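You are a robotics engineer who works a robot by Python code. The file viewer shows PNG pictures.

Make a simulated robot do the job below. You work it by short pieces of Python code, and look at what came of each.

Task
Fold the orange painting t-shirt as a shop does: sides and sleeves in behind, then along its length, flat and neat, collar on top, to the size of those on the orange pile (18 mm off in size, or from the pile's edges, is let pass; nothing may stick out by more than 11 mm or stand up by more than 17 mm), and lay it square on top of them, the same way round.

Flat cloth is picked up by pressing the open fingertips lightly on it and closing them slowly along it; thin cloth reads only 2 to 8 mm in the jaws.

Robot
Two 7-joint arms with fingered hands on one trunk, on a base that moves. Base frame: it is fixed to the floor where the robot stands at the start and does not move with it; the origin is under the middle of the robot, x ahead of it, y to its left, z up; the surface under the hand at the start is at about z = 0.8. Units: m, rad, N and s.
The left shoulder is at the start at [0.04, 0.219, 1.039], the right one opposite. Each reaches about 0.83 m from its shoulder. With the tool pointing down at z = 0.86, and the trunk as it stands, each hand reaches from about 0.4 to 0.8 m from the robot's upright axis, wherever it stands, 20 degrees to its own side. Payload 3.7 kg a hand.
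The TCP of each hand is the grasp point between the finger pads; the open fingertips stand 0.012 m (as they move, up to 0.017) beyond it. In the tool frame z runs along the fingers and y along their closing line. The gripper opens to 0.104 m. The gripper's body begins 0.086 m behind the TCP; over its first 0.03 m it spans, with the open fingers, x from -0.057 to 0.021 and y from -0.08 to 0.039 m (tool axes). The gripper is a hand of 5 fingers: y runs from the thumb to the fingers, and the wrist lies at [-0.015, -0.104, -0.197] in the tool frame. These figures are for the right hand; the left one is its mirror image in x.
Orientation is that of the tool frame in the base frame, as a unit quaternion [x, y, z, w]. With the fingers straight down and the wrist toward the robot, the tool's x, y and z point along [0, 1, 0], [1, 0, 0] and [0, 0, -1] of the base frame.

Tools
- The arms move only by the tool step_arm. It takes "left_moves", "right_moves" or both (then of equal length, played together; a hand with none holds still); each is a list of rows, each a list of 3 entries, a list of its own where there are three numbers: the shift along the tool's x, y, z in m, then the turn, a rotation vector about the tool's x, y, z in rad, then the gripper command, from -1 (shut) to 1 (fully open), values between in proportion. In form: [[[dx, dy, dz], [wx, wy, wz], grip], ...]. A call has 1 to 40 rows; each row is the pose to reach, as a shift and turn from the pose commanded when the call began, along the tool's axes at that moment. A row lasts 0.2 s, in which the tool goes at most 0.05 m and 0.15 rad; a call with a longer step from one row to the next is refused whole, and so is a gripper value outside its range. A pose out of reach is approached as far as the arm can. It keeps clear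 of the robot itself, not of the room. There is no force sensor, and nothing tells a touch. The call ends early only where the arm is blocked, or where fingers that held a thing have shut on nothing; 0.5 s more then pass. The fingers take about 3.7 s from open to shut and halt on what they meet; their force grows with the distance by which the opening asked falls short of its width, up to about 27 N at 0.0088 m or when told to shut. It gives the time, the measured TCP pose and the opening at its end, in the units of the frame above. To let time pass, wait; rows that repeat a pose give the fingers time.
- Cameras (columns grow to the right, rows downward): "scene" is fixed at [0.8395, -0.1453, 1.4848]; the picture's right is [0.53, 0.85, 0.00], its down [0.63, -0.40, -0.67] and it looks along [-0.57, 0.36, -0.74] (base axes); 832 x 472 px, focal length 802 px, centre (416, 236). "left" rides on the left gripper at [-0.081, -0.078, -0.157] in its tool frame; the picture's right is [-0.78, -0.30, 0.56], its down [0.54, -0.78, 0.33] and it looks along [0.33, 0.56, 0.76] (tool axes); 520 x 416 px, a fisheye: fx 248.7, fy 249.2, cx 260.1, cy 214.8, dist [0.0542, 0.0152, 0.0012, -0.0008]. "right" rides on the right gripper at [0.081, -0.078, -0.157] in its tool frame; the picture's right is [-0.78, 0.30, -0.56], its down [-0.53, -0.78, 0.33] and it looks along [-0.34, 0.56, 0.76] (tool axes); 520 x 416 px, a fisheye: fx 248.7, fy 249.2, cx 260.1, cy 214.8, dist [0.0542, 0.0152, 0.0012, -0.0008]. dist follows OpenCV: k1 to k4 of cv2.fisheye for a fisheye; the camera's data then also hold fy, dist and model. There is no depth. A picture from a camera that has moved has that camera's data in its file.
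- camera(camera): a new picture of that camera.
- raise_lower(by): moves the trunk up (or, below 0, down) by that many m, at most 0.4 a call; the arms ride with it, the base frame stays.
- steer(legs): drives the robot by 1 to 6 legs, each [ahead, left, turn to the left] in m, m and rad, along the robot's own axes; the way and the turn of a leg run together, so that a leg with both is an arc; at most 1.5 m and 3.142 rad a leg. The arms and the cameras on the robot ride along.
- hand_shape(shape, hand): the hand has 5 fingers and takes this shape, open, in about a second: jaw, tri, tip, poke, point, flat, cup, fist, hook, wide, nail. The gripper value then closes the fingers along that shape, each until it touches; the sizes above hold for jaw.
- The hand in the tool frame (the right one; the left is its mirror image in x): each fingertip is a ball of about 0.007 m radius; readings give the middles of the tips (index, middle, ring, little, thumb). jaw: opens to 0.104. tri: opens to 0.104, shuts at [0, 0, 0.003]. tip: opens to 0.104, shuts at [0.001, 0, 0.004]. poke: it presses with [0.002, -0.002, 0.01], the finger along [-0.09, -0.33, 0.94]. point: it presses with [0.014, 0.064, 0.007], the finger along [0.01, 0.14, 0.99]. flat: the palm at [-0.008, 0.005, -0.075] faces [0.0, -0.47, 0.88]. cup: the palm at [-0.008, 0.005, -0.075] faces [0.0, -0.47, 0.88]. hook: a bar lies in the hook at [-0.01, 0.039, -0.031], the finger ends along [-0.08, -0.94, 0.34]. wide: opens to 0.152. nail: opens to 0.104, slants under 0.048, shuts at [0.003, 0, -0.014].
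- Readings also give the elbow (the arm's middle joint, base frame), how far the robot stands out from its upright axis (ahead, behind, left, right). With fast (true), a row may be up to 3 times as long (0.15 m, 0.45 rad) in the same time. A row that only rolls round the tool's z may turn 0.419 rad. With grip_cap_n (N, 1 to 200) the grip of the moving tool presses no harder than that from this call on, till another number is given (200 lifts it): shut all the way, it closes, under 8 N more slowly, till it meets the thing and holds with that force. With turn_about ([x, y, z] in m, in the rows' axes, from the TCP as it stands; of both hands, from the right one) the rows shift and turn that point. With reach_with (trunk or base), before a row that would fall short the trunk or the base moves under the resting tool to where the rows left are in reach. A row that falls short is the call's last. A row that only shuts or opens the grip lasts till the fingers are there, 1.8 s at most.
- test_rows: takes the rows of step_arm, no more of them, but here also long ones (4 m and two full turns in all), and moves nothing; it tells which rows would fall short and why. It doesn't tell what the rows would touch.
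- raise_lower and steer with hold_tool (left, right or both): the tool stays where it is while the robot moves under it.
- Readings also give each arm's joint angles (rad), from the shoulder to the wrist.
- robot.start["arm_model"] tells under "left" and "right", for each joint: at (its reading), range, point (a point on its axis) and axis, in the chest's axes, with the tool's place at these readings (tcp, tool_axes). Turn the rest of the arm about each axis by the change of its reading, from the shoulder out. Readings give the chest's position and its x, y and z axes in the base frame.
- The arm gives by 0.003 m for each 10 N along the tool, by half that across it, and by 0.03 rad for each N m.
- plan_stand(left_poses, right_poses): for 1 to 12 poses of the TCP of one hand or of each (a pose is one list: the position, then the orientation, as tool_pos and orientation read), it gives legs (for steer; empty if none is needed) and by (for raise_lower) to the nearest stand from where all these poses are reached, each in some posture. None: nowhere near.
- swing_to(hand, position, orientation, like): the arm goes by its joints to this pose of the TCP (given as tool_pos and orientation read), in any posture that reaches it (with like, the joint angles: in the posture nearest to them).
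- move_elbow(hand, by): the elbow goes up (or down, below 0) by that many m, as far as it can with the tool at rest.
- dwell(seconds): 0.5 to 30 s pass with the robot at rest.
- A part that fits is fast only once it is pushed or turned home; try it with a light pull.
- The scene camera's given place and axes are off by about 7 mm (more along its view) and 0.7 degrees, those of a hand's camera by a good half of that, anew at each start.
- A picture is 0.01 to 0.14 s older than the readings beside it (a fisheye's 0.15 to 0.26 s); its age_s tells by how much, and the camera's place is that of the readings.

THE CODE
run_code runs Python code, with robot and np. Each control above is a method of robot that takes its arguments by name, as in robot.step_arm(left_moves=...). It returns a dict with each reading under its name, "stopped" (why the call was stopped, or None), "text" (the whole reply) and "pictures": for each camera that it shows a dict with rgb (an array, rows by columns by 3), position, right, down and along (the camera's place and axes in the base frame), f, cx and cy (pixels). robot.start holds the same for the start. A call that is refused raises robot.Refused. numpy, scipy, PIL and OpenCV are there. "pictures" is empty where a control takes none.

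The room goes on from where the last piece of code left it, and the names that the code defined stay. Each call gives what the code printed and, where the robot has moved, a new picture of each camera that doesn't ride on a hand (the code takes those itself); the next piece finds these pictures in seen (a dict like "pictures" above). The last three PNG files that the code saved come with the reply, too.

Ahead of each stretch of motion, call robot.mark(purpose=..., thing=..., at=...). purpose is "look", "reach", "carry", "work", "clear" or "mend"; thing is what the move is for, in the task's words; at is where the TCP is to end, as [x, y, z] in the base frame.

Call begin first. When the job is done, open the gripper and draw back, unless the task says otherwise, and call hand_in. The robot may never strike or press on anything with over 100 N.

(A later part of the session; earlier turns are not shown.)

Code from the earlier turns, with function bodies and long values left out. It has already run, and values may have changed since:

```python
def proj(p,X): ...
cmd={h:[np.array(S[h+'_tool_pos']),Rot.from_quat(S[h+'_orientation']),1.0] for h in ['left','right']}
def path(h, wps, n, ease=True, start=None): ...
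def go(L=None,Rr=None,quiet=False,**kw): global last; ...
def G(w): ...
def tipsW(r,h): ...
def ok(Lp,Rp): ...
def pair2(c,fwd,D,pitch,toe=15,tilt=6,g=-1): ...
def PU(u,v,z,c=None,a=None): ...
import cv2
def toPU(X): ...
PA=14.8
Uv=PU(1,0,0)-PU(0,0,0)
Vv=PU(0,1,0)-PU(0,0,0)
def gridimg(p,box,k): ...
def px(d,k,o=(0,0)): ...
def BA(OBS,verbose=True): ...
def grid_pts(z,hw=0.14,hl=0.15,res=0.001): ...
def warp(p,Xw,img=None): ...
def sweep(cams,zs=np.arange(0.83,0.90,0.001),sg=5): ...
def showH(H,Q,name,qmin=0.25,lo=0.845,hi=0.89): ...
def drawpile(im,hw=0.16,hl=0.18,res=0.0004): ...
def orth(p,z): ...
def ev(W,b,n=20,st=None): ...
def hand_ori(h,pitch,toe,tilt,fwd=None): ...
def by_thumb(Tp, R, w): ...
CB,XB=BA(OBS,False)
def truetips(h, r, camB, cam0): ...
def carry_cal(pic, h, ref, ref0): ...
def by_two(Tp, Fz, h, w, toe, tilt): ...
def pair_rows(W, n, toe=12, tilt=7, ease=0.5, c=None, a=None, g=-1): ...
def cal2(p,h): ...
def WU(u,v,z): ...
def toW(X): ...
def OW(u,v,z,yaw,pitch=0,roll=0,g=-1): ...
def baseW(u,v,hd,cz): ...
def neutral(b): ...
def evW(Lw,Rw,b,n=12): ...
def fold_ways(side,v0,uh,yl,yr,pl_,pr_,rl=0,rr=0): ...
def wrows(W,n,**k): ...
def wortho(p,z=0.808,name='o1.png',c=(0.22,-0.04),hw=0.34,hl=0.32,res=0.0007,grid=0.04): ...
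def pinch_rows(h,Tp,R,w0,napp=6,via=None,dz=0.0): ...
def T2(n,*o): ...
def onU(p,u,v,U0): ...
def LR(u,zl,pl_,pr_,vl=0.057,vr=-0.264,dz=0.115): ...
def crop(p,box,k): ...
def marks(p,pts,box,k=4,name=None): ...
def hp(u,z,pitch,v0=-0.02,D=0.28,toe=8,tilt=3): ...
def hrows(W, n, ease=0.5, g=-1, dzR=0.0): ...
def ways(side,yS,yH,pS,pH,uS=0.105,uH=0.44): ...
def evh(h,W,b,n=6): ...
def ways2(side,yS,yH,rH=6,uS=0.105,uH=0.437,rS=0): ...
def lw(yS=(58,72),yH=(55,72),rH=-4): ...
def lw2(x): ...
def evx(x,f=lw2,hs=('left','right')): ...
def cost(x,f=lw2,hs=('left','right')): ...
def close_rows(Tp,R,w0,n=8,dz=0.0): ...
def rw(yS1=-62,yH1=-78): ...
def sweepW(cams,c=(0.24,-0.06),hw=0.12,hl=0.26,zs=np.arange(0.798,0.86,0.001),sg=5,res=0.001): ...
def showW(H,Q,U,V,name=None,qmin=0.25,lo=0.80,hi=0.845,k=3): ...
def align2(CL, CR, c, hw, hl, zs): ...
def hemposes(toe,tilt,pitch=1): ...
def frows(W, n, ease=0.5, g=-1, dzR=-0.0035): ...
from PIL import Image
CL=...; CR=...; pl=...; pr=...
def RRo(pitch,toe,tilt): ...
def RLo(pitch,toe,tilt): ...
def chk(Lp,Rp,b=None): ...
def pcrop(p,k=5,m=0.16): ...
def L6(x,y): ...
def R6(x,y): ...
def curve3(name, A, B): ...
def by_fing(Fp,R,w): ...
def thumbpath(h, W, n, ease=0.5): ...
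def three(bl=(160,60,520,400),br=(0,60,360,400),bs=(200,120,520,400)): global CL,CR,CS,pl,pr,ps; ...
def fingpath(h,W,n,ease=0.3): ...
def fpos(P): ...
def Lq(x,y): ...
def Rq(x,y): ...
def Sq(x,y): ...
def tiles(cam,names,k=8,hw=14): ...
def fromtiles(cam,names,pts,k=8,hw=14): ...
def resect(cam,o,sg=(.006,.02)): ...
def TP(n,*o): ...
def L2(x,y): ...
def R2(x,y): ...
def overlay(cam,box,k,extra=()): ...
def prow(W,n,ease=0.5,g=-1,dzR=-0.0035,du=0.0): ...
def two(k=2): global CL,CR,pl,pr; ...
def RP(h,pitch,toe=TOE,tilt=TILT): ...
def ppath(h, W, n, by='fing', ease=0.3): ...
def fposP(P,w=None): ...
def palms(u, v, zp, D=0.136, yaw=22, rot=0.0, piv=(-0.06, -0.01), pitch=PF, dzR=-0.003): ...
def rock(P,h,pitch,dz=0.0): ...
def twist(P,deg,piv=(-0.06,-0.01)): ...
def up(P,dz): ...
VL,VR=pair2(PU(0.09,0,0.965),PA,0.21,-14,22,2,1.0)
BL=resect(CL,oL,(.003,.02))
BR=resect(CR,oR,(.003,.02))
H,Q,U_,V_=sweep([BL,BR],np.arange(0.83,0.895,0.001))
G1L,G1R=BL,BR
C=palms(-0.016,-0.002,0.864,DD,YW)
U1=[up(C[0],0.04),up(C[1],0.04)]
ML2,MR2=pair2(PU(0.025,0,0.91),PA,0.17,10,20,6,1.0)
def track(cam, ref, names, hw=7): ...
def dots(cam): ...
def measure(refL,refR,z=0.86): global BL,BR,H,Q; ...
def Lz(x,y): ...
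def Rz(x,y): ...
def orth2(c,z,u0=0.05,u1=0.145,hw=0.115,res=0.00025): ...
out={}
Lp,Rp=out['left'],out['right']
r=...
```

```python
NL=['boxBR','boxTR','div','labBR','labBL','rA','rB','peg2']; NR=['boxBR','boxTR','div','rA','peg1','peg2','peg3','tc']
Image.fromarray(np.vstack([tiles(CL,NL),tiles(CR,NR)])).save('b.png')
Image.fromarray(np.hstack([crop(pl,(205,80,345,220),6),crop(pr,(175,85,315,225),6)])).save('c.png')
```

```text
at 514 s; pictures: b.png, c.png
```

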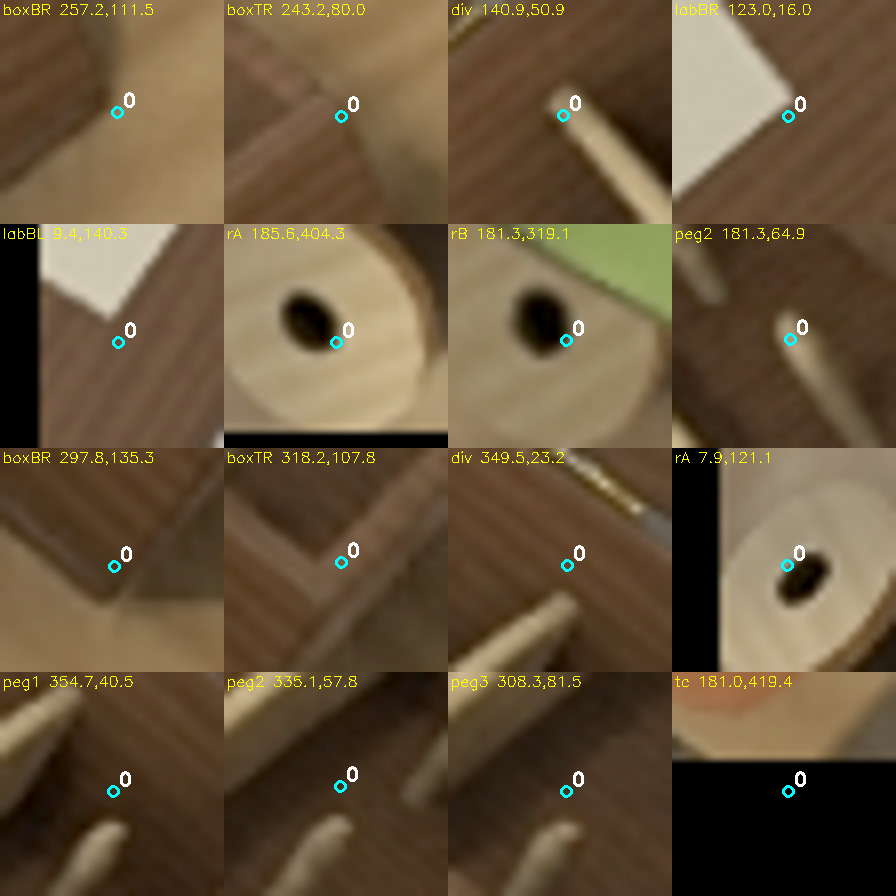

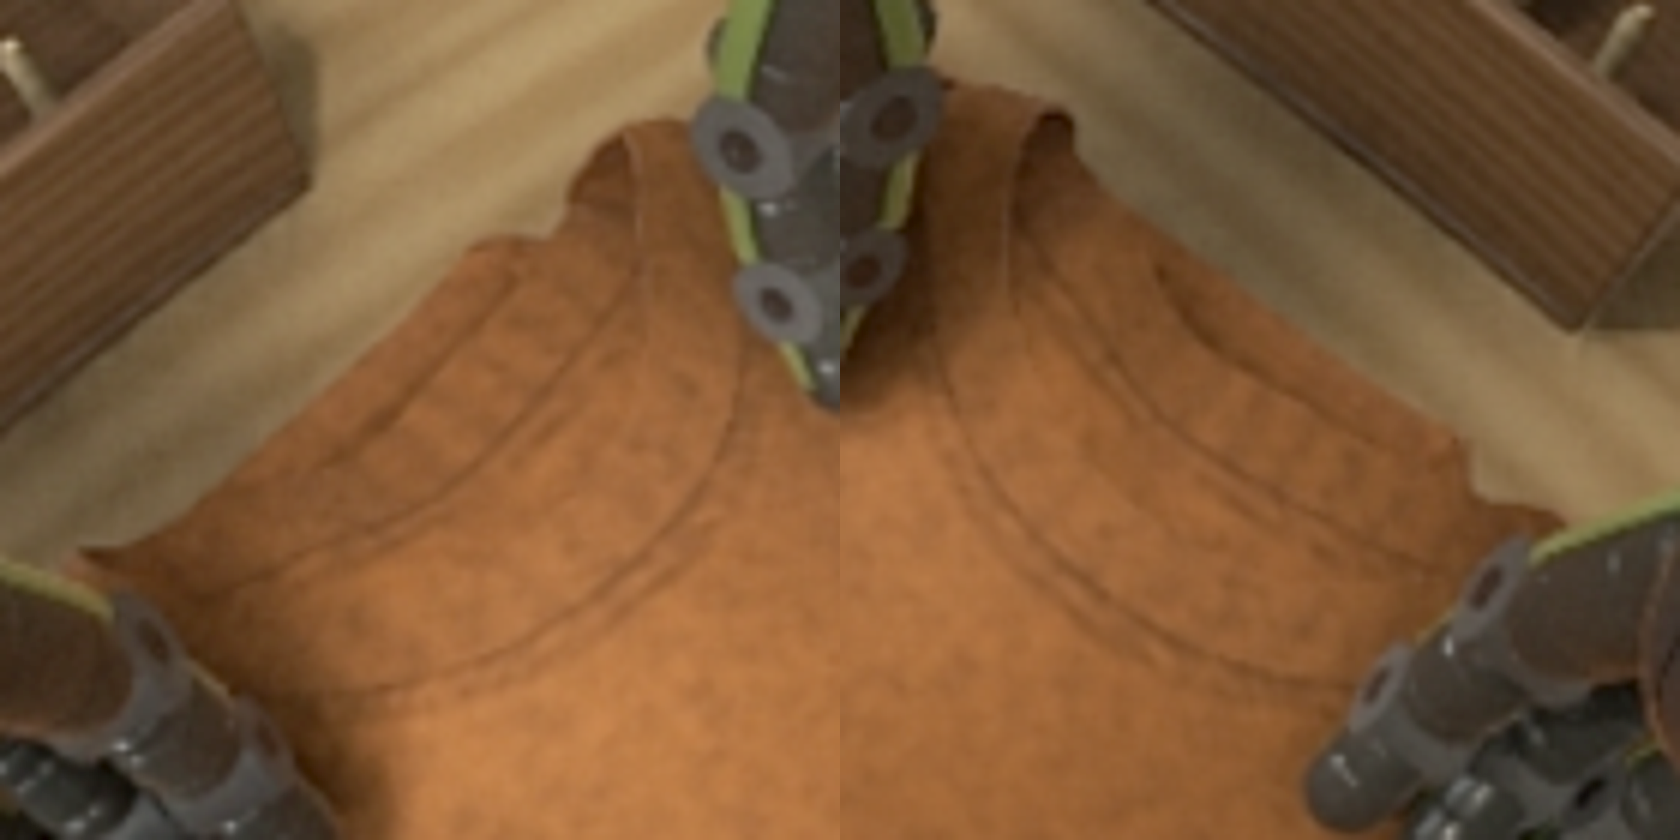

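```python
oL=fromtiles(CL,NL,[(112,105),(330,105),(560,100),(795,99),(110,321),(309,321),(541,322),(789,326)])
oR=fromtiles(CR,NR,[(108,607-448),(320,603-448),(566,604-448),(803,578-448),(113,832-448),(338,827-448),(565,830-448),None])
BL=resect(CL,oL,(.003,.02)); BR=resect(CR,oR,(.003,.02)); P1L,P1R=BL,BR
a,b_=dots(BL),dots(BR)
for n in a: TP(n,(BL,*a[n]),(BR,*b_[n]))
def Lz(x,y): return (BL,205+(x+.5)/6-.5,80+(y+.5)/6-.5)
def Rz(x,y): return (BR,175+(x-840+.5)/6-.5,85+(y+.5)/6-.5)
TP('B corner',Lz(480,243),Rz(1462,437)); TP('tipL',Lz(80,550),Rz(1070,118))
TP('near L',L2(712,815),R2(24,525)); TP('near R',L2(1020,520),R2(350,820))
Image.fromarray(np.hstack([orth(BL,0.86),orth(BR,0.86)])).save('b.png')
Image.fromarray(np.vstack([np.hstack([orth2(BL,z),orth2(BR,z)]) for z in (0.85,0.865)])).save('a.png')
```

```text
resect [ 0.0012  0.0007 -0.0007 -0.0027  0.0043 -0.0085] dpos(pile) [-0.0015 -0.0005  0.0002] {'boxBR': np.float64(0.5), 'boxTR': np.float64(0.5), 'div': np.float64(0.3), 'labBR': np.float64(0.7), 'labBL': np.float64(0.5), 'rA': np.float64(0.2), 'rB': np.float64(0.3), 'peg2': np.float64(0.3)}
resect [ 0.0021 -0.001  -0.0021  0.0121 -0.0013 -0.0091] dpos(pile) [ 0.0014 -0.0009  0.0027] {'boxBR': np.float64(0.5), 'boxTR': np.float64(1.4), 'div': np.float64(0.4), 'rA': np.float64(0.1), 'peg1': np.float64(0.1), 'peg2': np.float64(0.1), 'peg3': np.float64(0.5)}
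blue [-0.0418  0.0287  0.8658] [0.0004 0.0004]
green [-0.0189  0.0062  0.8702] [0.0004 0.0004]
red [-0.021  -0.0228  0.8691] [0.0003 0.0003]
black [-0.0543 -0.0386  0.8691] [0.0003 0.0003]
B corner [ 0.1263 -0.0277  0.8513] [0.0002 0.0002]
tipL [0.1222 0.0548 0.8591] [0.0002 0.0002]
near L [-0.1046  0.0804  0.8706] [0.0013 0.0013]
near R [-0.1094 -0.0972  0.8542] [0.0015 0.0015]
at 514 s; pictures: b.png, a.png
```

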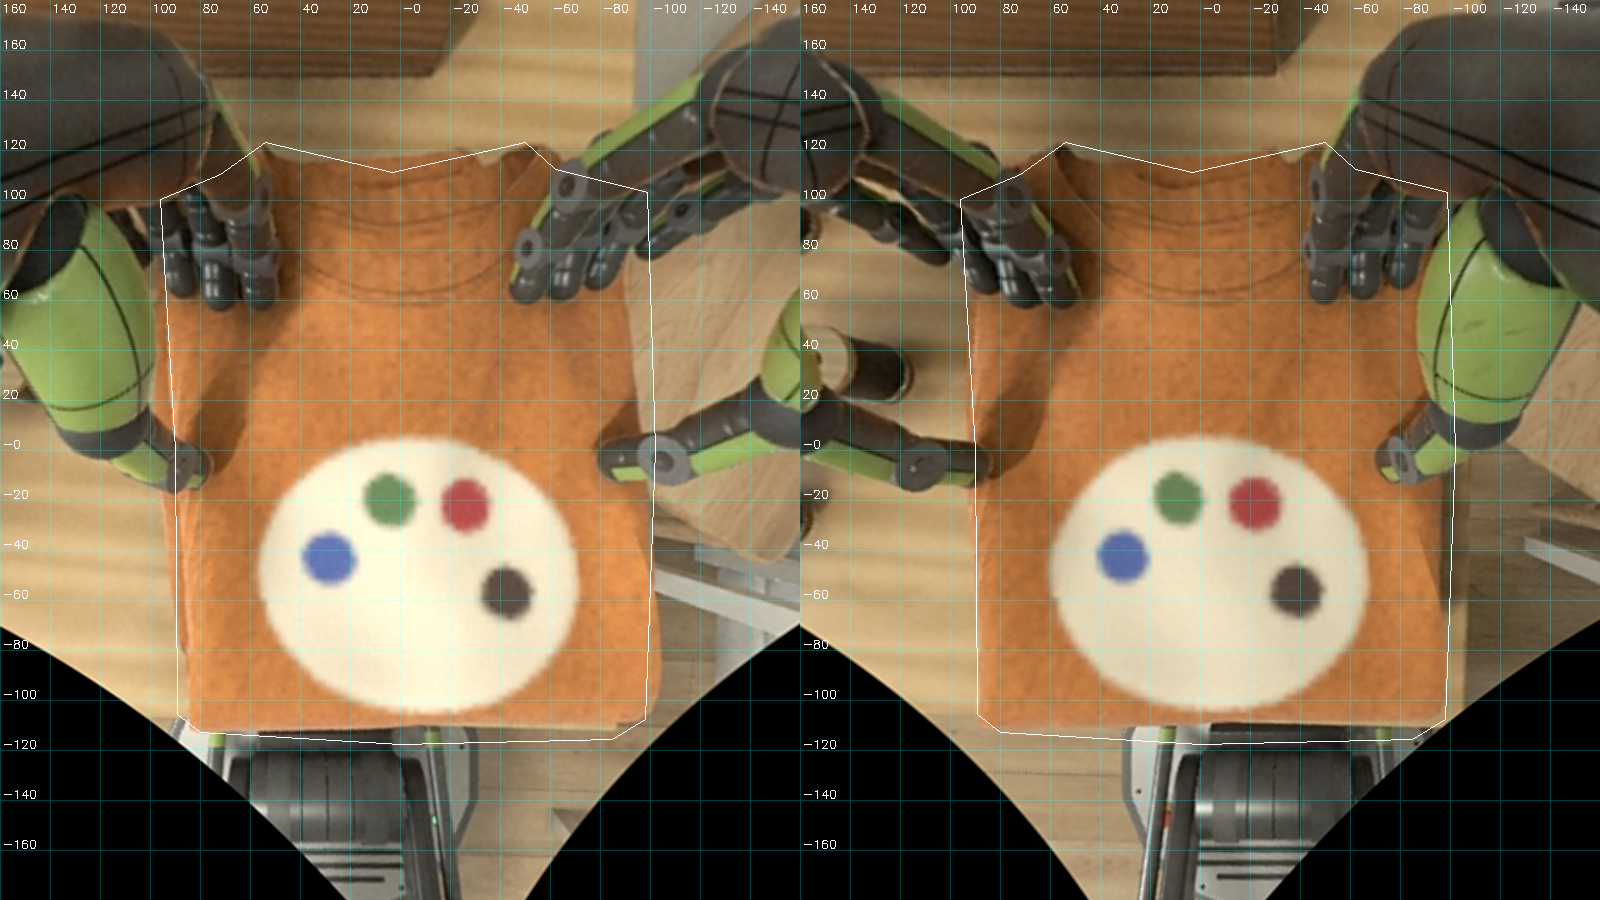

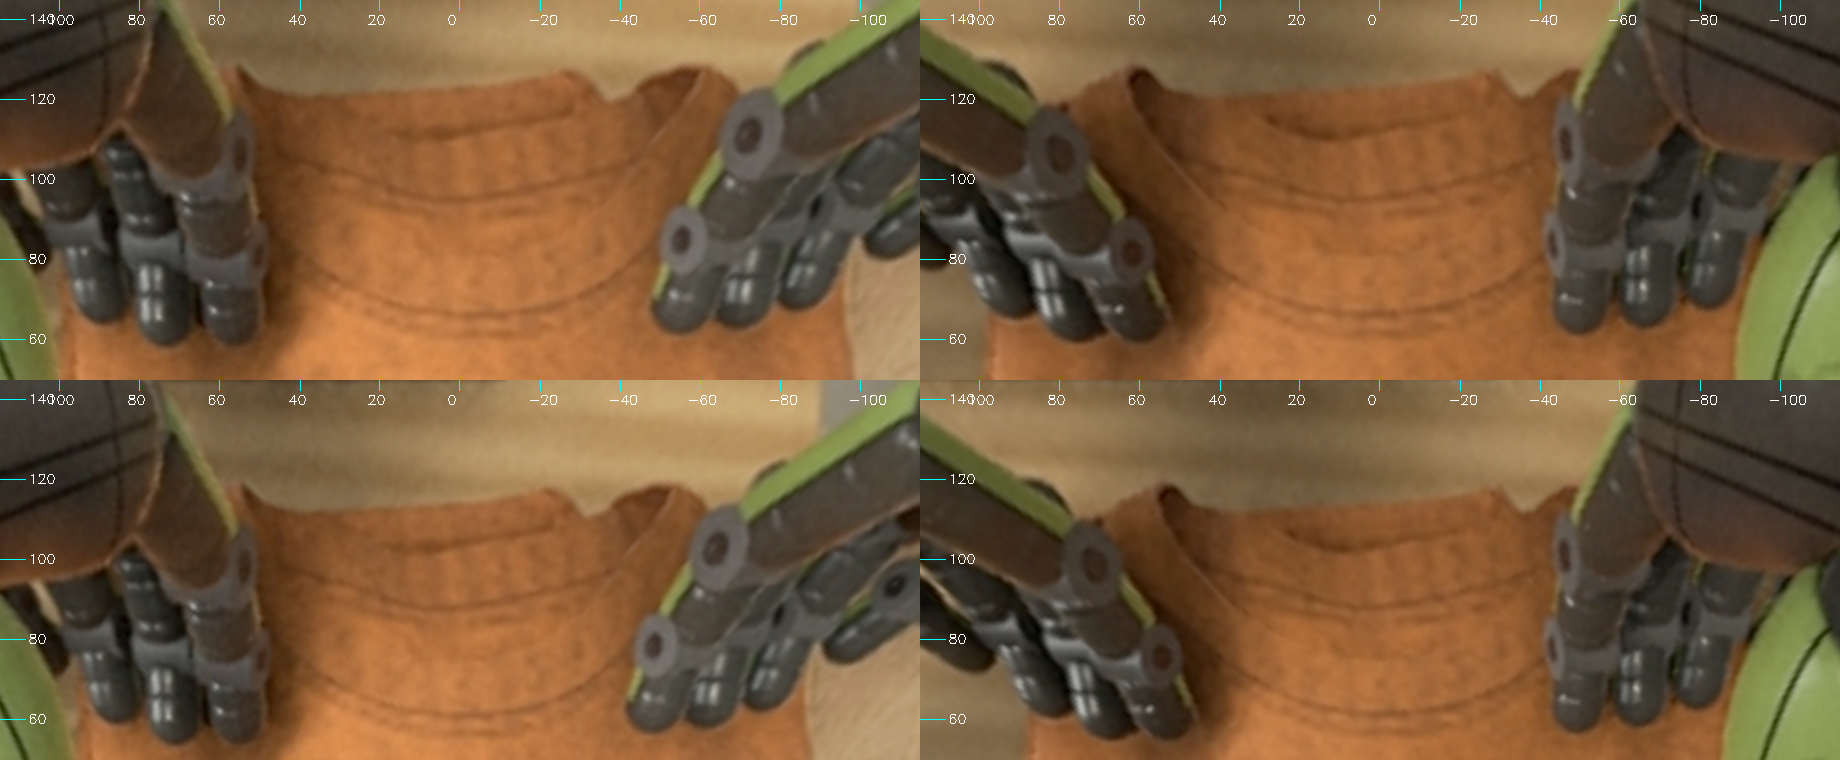

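```python
out={}
VL,VR=pair2(PU(0.09,0,0.965),PA,0.21,-14,22,2,G(0.06))
for h,v,z,V in (('left',0.060,0.8585,VL),('right',-0.056,0.8548,VR)):
    c=by_fing(PU(0.0755,v,z),RP(h,-20,14,11),0.06); d=by_fing(PU(0.0765,v,z+0.03),RP(h,-20,14,11),0.06)
    out[h]=path(h,[c],4)+path(h,[d,V],11,start=c)
Lp,Rp=out['left'],out['right']; print(chk(Lp,Rp))
robot.mark(purpose='work',thing='folded orange t-shirt: draw the shoulders forward over the hem',at=[float(x) for x in 0.5*(Lp[3][0]+Rp[3][0])])
if ok(Lp,Rp):
    r=go(Lp,Rp); two(); measure(G1L,G1R)
    Image.fromarray(np.vstack([np.hstack([orth2(BL,z),orth2(BR,z)]) for z in (0.85,0.87)])).save('c.png')
```

```text
[0.    0.647 0.675 0.028 0.251]
left [ 0.5694 -0.4368  0.9645] err [ 0.0005  0.0002 -0.0005] [-0.002 -0.005 -0.002] w 0.0607 elbow [0.2489, -0.2751, 1.11]
right [ 0.6233 -0.6397  0.9643] err [ 0.0008  0.0003 -0.0007] [0.004 0.003 0.004] w 0.0607 elbow [0.413, -0.936, 1.1441]
t 518.2 stopped None chest [0.0238, -0.6892, 1.0444]
resect [-0.0013 -0.0009  0.0004 -0.0058  0.0063 -0.0099] dpos(pile) [0.0016 0.0001 0.0004] {'labTR': np.float64(0.0), 'labBR': np.float64(0.0), 'labBL': np.float64(0.2), 'boxBR': np.float64(0.1), 'boxTR': np.float64(0.2), 'rA': np.float64(0.1), 'rB': np.float64(0.2), 'div': np.float64(0.2)}
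resect [ 0.0004 -0.0014 -0.0014  0.0079  0.0049 -0.0048] dpos(pile) [0.0004 0.0009 0.0017] {'labBR': np.float64(0.2), 'boxBR': np.float64(0.2), 'boxTR': np.float64(0.2), 'rB': np.float64(0.1), 'rC': np.float64(0.2), 'div': np.float64(0.2), 'tc': np.float64(0.1)}
blue [-0.0303  0.0302  0.8692] [0.0002 0.0002]
green [-0.0083  0.0081  0.8747] [0.0004 0.0004]
red [-0.0104 -0.0203  0.8742] [0.0004 0.0004]
black [-0.0431 -0.0354  0.8745] [0.0003 0.0003]
[0.864 0.866 0.873 0.877 0.88  0.888]
at 518 s; pictures: scene, a.png, b.png, c.png
```

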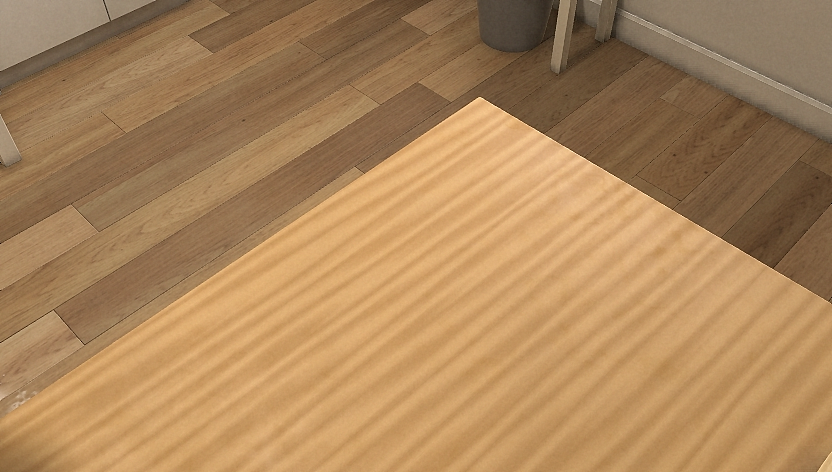

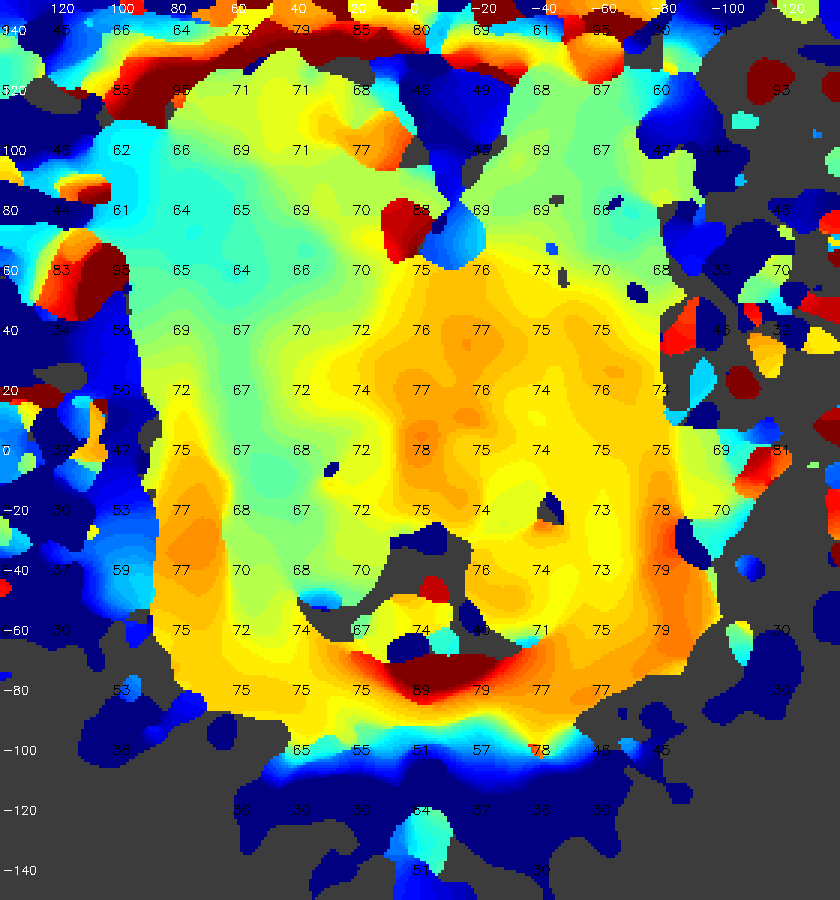

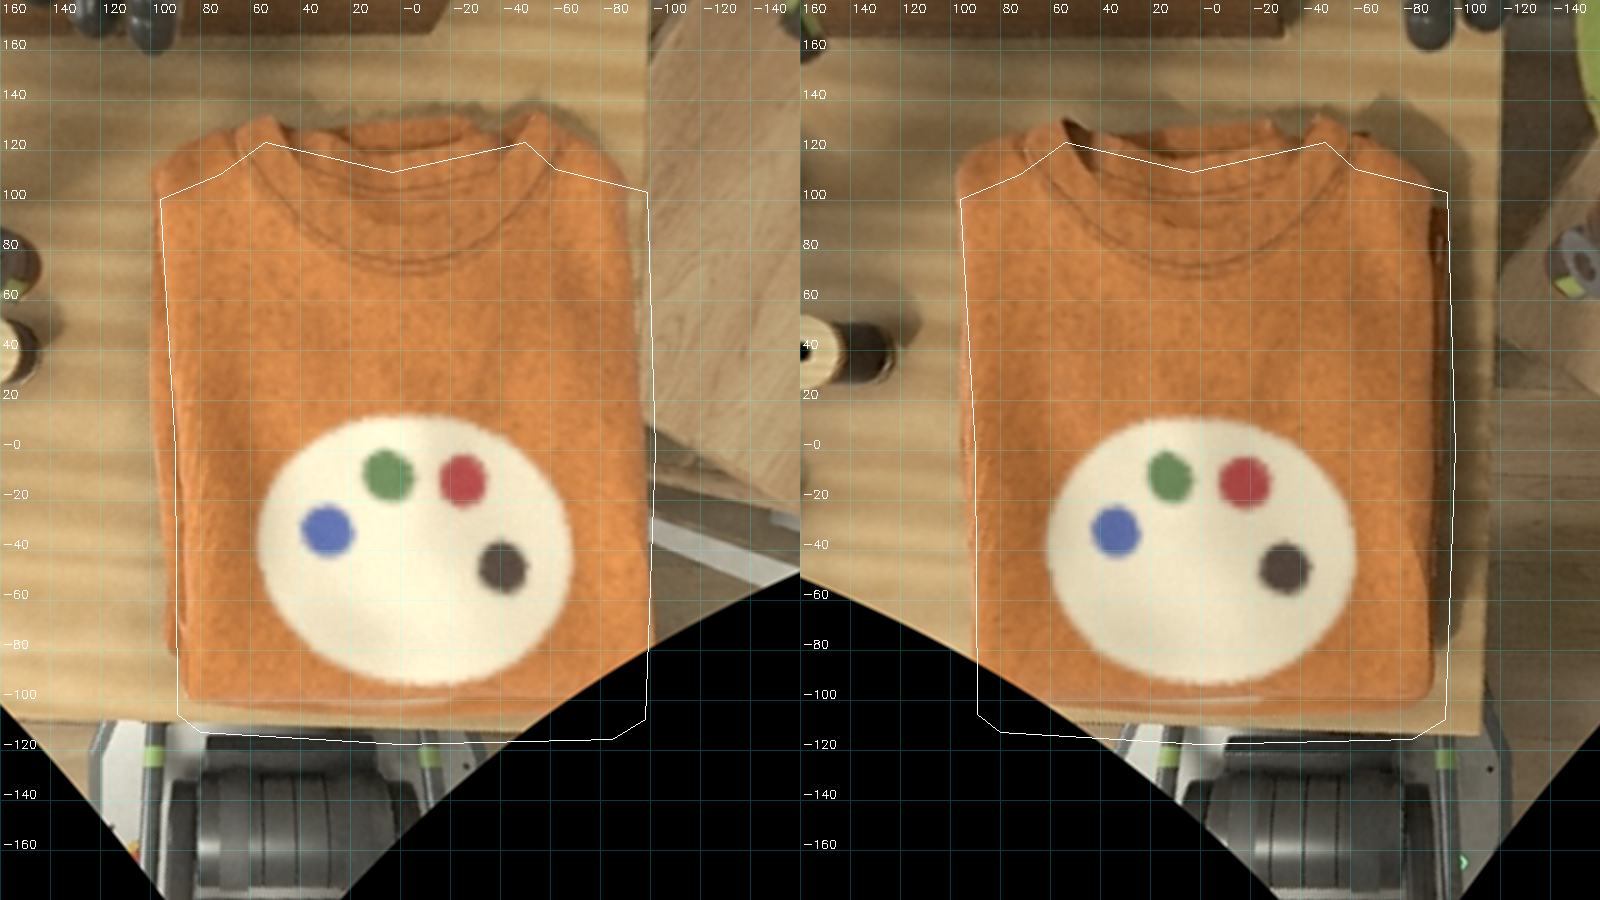

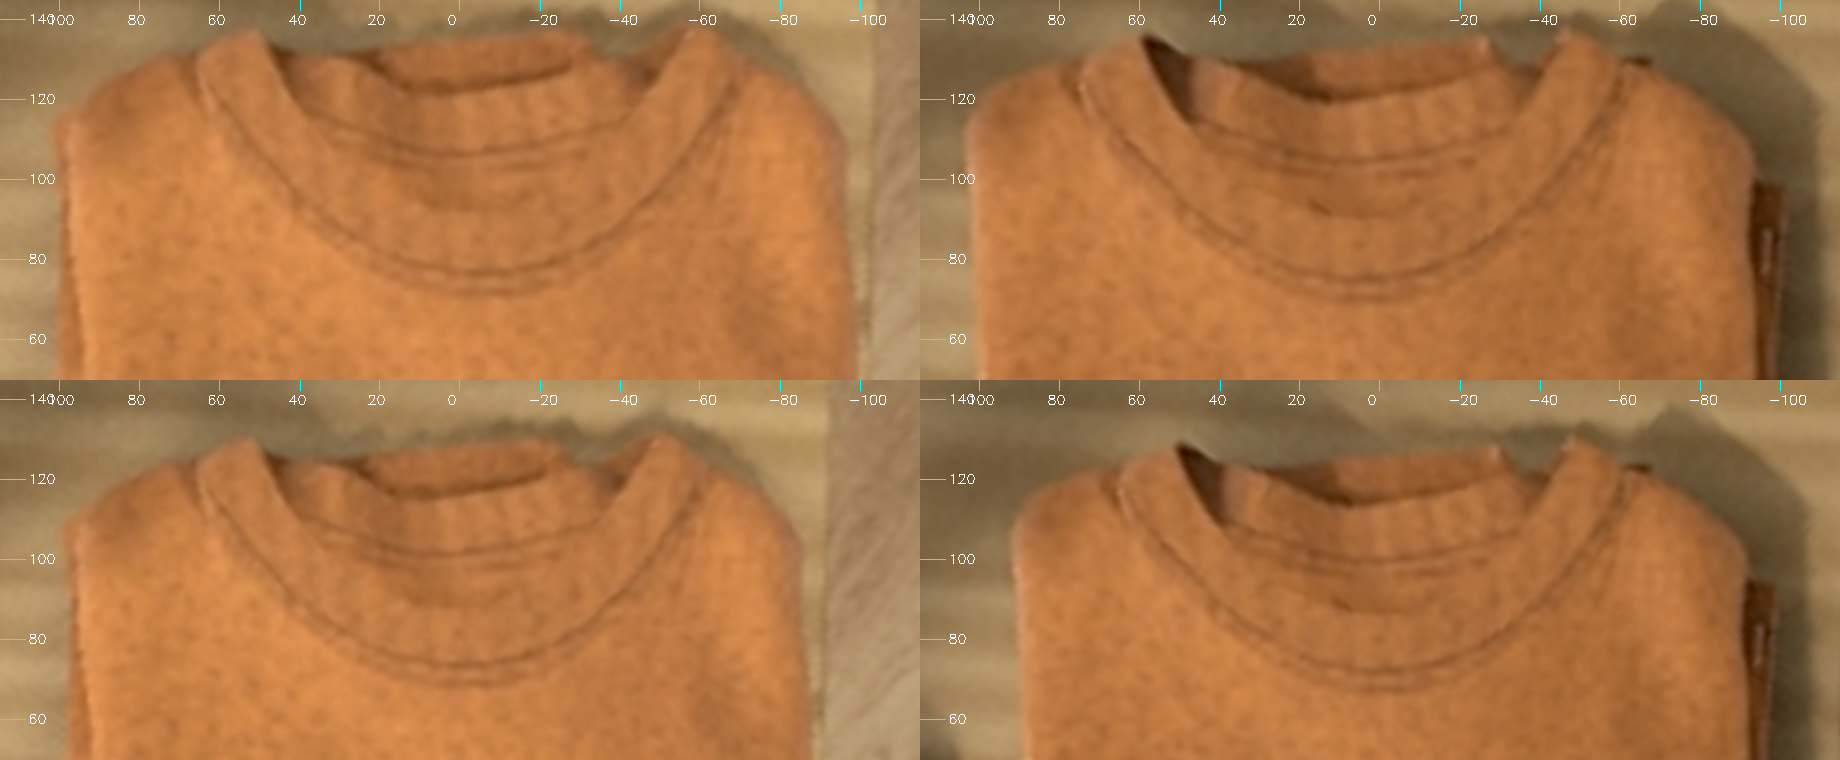

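```python
G3L,G3R=BL,BR
out={}
for h,v,z in (('left',0.054,0.854),('right',-0.064,0.851)):
    R_=RP(h,-16,14,11)
    a=by_fing(PU(-0.04,v,z+0.045),R_,0.055); b_=by_fing(PU(-0.045,v,z),R_,0.055); c=by_fing(PU(-0.066,v,z),R_,0.055)
    out[h]=path(h,[a,b_],13)+path(h,[c],6,start=b_)
Lp,Rp=out['left'],out['right']; print(chk(Lp,Rp)); print([np.round(fposP(p),3)[:,2].tolist() for p in Lp[6:14]])
robot.mark(purpose='work',thing='folded orange t-shirt: slide it square with the pile',at=[float(x) for x in 0.5*(Lp[-1][0]+Rp[-1][0])])
if ok(Lp,Rp):
    r=go(Lp,Rp); two()
    for h in ('left','right'): print(h,np.round([toPU(x) for x in tipsW(r,h)],4).tolist())
```

```text
[0.    0.398 0.393 0.029 0.202]
[[0.925, 0.942], [0.916, 0.933], [0.906, 0.923], [0.896, 0.913], [0.881, 0.898], [0.866, 0.883], [0.854, 0.871], [0.854, 0.871]]
left [ 0.402  -0.524   0.8711] err [0.0042 0.0016 0.0055] [-0.026  0.004  0.004] w 0.0561 elbow [0.186, -0.209, 1.0789]
right [ 0.4371 -0.6554  0.8668] err [0.0045 0.0018 0.0042] [-0.019 -0.007 -0.009] w 0.0558 elbow [0.387, -1.0279, 1.136]
t 522.5 stopped None chest [0.0223, -0.6893, 1.0454]
left [[-0.0626, 0.0488, 0.862], [-0.0569, 0.0641, 0.8576], [-0.0554, 0.0822, 0.8571], [-0.047, 0.0986, 0.8646], [-0.1278, 0.071, 0.8754]]
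right [[-0.0623, -0.0569, 0.8565], [-0.0582, -0.0736, 0.8525], [-0.0543, -0.0902, 0.8536], [-0.0472, -0.1066, 0.8607], [-0.1265, -0.0803, 0.8707]]
at 523 s; pictures: scene, b.png, c.png
```

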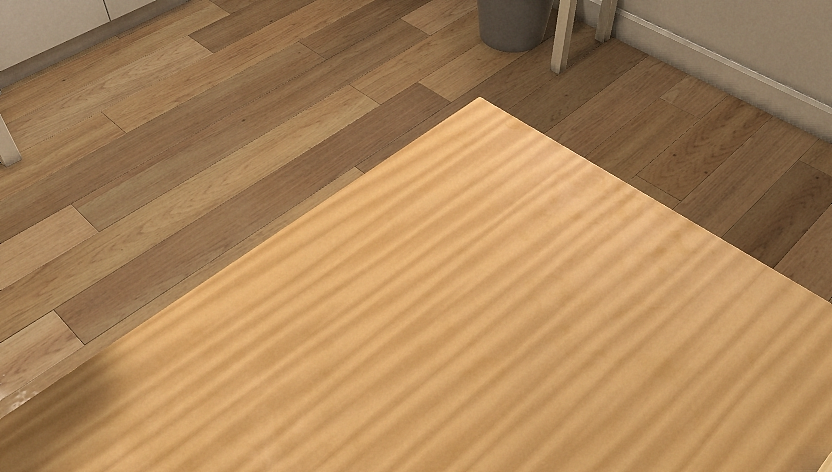

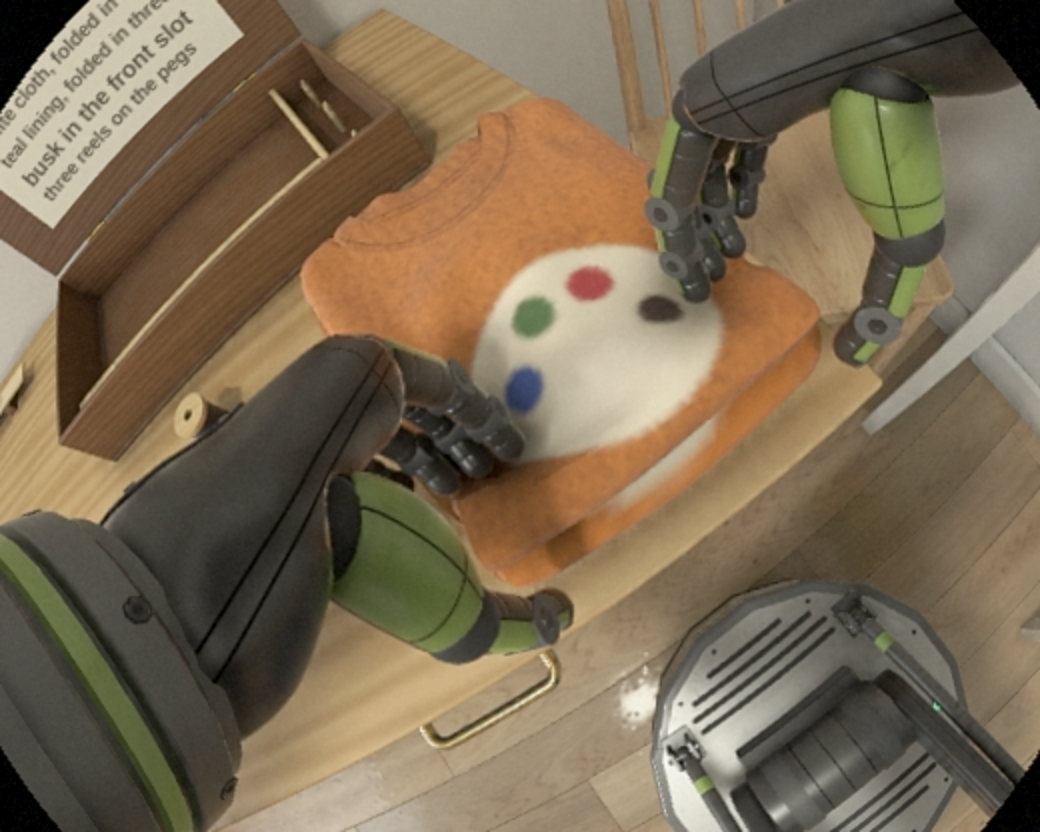

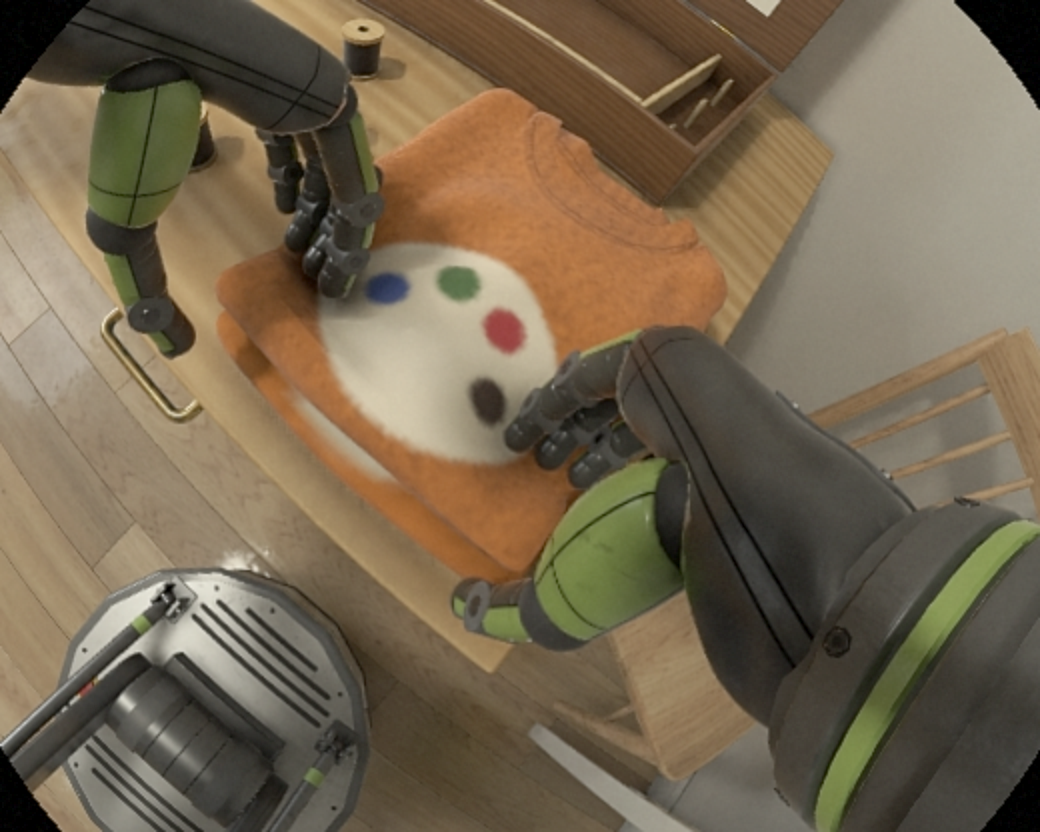

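```python
NL=['boxBR','labBR','labBL','rC','tc','boxBL','foot','div']; NR=['boxBR','rC','tc','div','labBR','boxTR','peg1','peg3']
Image.fromarray(np.vstack([tiles(CL,NL),tiles(CR,NR)])).save('b.png')
```

```text
at 523 s; pictures: b.png
```

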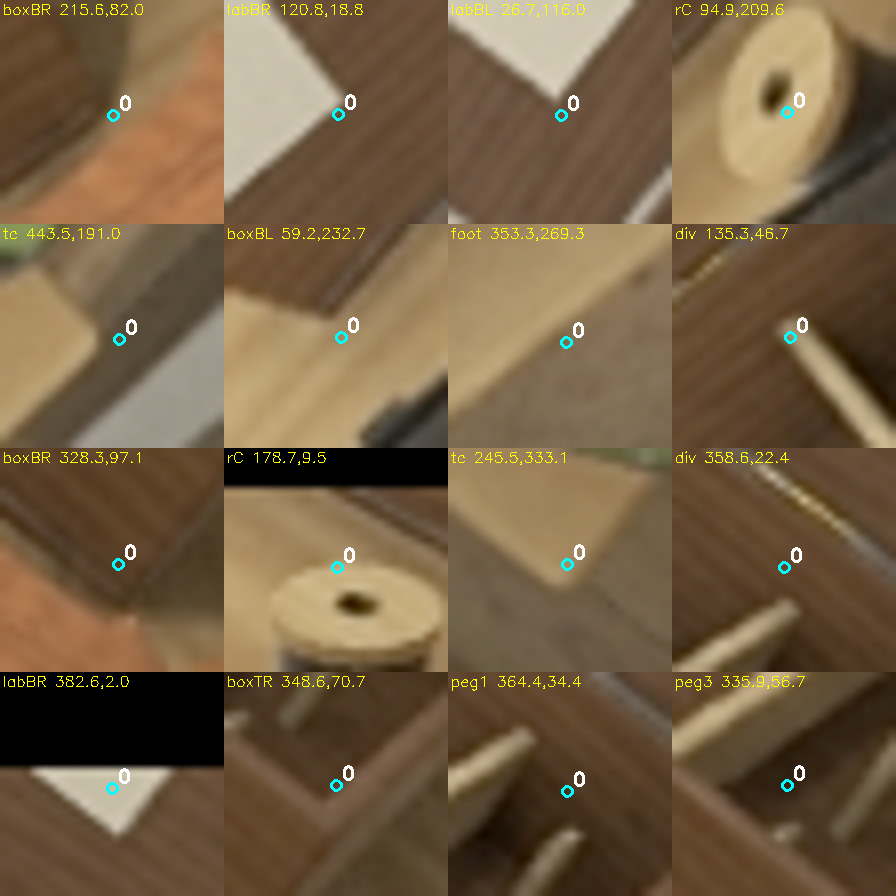

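```python
oL=fromtiles(CL,NL,[(112,113),(343,105),(555,100),(776,94),(99,339),(332,318),None,(785,328)])
oR=fromtiles(CR,NR,[(120,612-448),(356,604-448),(563,591-448),(791,607-448),(118,837-448),(332,826-448),(574,835-448),(792,830-448)])
BL=resect(CL,oL,(.003,.02)); BR=resect(CR,oR,(.003,.02)); P2L,P2R=BL,BR
TP('blue',L2(524,390),R2(387,288));TP('green',L2(533,317),R2(459,283));TP('red',L2(590,284),R2(505,330));TP('black',L2(660,309),R2(488,402))
TP('tipL',L2(352,217),R2(561,123)); TP('tipR',L2(480,117),R2(694,226))
print(toPU(BL['position']),toPU(BR['position']))
Image.fromarray(np.hstack([orth(BL,0.853),orth(BR,0.853)])).save('b.png')
```

```text
resect [-0.      0.0016 -0.0015  0.0008  0.0065 -0.0066] dpos(pile) [-0.0018  0.001   0.0009] {'boxBR': np.float64(0.5), 'labBR': np.float64(0.3), 'labBL': np.float64(0.4), 'rC': np.float64(0.3), 'tc': np.float64(0.0), 'boxBL': np.float64(0.5), 'div': np.float64(0.6)}
resect [-0.0002 -0.001  -0.0022  0.0139  0.0004 -0.0077] dpos(pile) [-0.0003  0.0009  0.0022] {'boxBR': np.float64(0.8), 'rC': np.float64(0.1), 'tc': np.float64(0.2), 'div': np.float64(0.5), 'labBR': np.float64(0.4), 'boxTR': np.float64(1.1), 'peg1': np.float64(0.3), 'peg3': np.float64(0.1)}
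blue [-0.0473  0.032   0.8607] [0.0003 0.0003]
green [-0.0259  0.0088  0.8682] [0.0005 0.0005]
red [-0.0288 -0.0207  0.8663] [0. 0.]
black [-0.0582 -0.036   0.862 ] [0.0004 0.0004]
tipL [0.112  0.0457 0.8681] [0.0004 0.0004]
tipR [ 0.1255 -0.0569  0.8607] [0.0005 0.0005]
[-0.14469497  0.03634763  1.05281031] [-0.14416724 -0.04710589  1.05270771]
at 523 s; pictures: b.png
```

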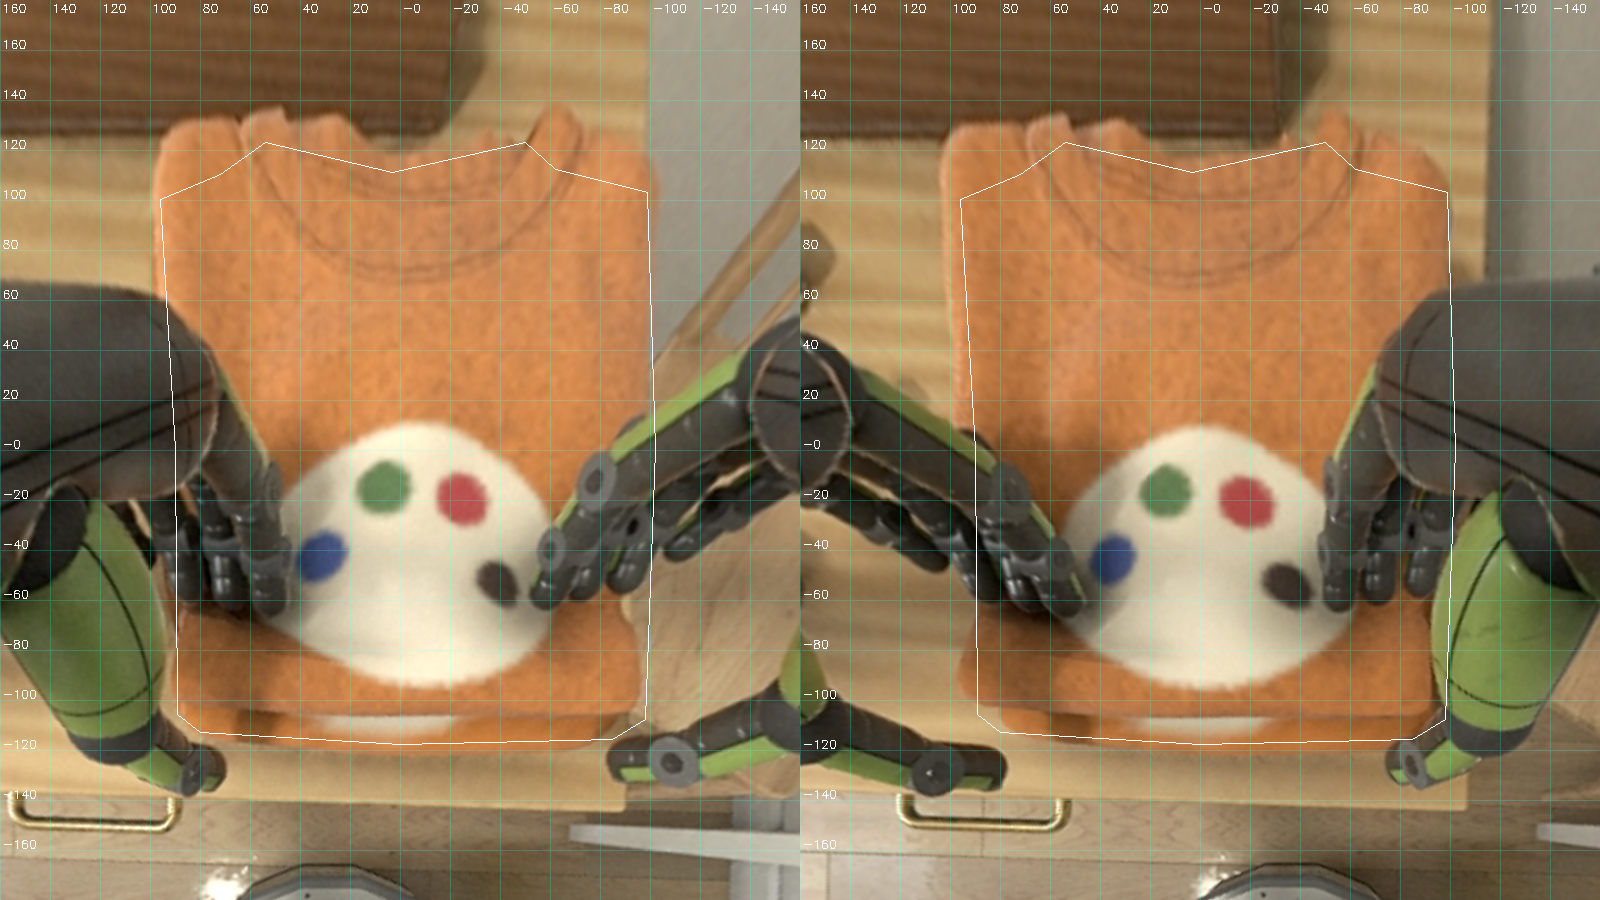

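```python
out={}
for h,v,z in (('left',0.053,0.8545),('right',-0.065,0.851)):
    out[h]=path(h,[by_fing(PU(-0.079,v,z),RP(h,-16,14,11),0.055)],5)
Lp,Rp=out['left'],out['right']; print(chk(Lp,Rp))
robot.mark(purpose='work',thing='folded orange t-shirt: slide it square with the pile',at=[float(x) for x in 0.5*(Lp[-1][0]+Rp[-1][0])])
if ok(Lp,Rp):
    r=go(Lp,Rp); two()
    for h in ('left','right'): print(h,np.round([toPU(x) for x in tipsW(r,h)],4).tolist())
    names=['labBR','labBL','boxBR','boxTR','rC','div','tc','boxBL','peg1']
    BL=resect(CL,track(CL,P2L,names),(.003,.02)); BR=resect(CR,track(CR,P2R,names),(.003,.02))
    Image.fromarray(np.hstack([orth(BL,0.853),orth(BR,0.853)])).save('a.png')
```

```text
[0.    0.35  0.342 0.029 0.191]
left [ 0.3892 -0.5286  0.8702] err [0.0037 0.0013 0.0041] [-0.02   0.004  0.003] w 0.0551 elbow [0.1849, -0.2078, 1.079]
right [ 0.4247 -0.6599  0.867 ] err [0.0044 0.0016 0.0044] [-0.017 -0.006 -0.008] w 0.0548 elbow [0.3849, -1.033, 1.1359]
t 524.8 stopped None chest [0.0223, -0.6895, 1.0454]
left [[-0.0764, 0.0476, 0.8609], [-0.0726, 0.0641, 0.8569], [-0.0682, 0.08, 0.856], [-0.0606, 0.0974, 0.8635], [-0.1414, 0.0698, 0.8747]]
right [[-0.076, -0.0588, 0.8576], [-0.0732, -0.0749, 0.8531], [-0.0664, -0.0926, 0.8519], [-0.0604, -0.1079, 0.8608], [-0.1397, -0.0815, 0.871]]
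resect [-0.0007  0.0016 -0.0005  0.0012  0.0066 -0.0055] dpos(pile) [-0.001   0.0015  0.0002] {'labBR': np.float64(0.1), 'labBL': np.float64(0.0), 'boxBR': np.float64(0.8), 'boxTR': np.float64(0.7), 'rC': np.float64(0.2), 'div': np.float64(0.2), 'boxBL': np.float64(0.0), 'peg1': np.float64(0.1)}
resect [-0.0001 -0.0002 -0.0024  0.0191 -0.0078 -0.0004] dpos(pile) [-0.0009  0.0003  0.0022] {'boxBR': np.float64(1.5), 'boxTR': np.float64(0.8), 'div': np.float64(0.3), 'peg1': np.float64(0.3)}
at 525 s; pictures: scene, b.png, c.png, a.png
```

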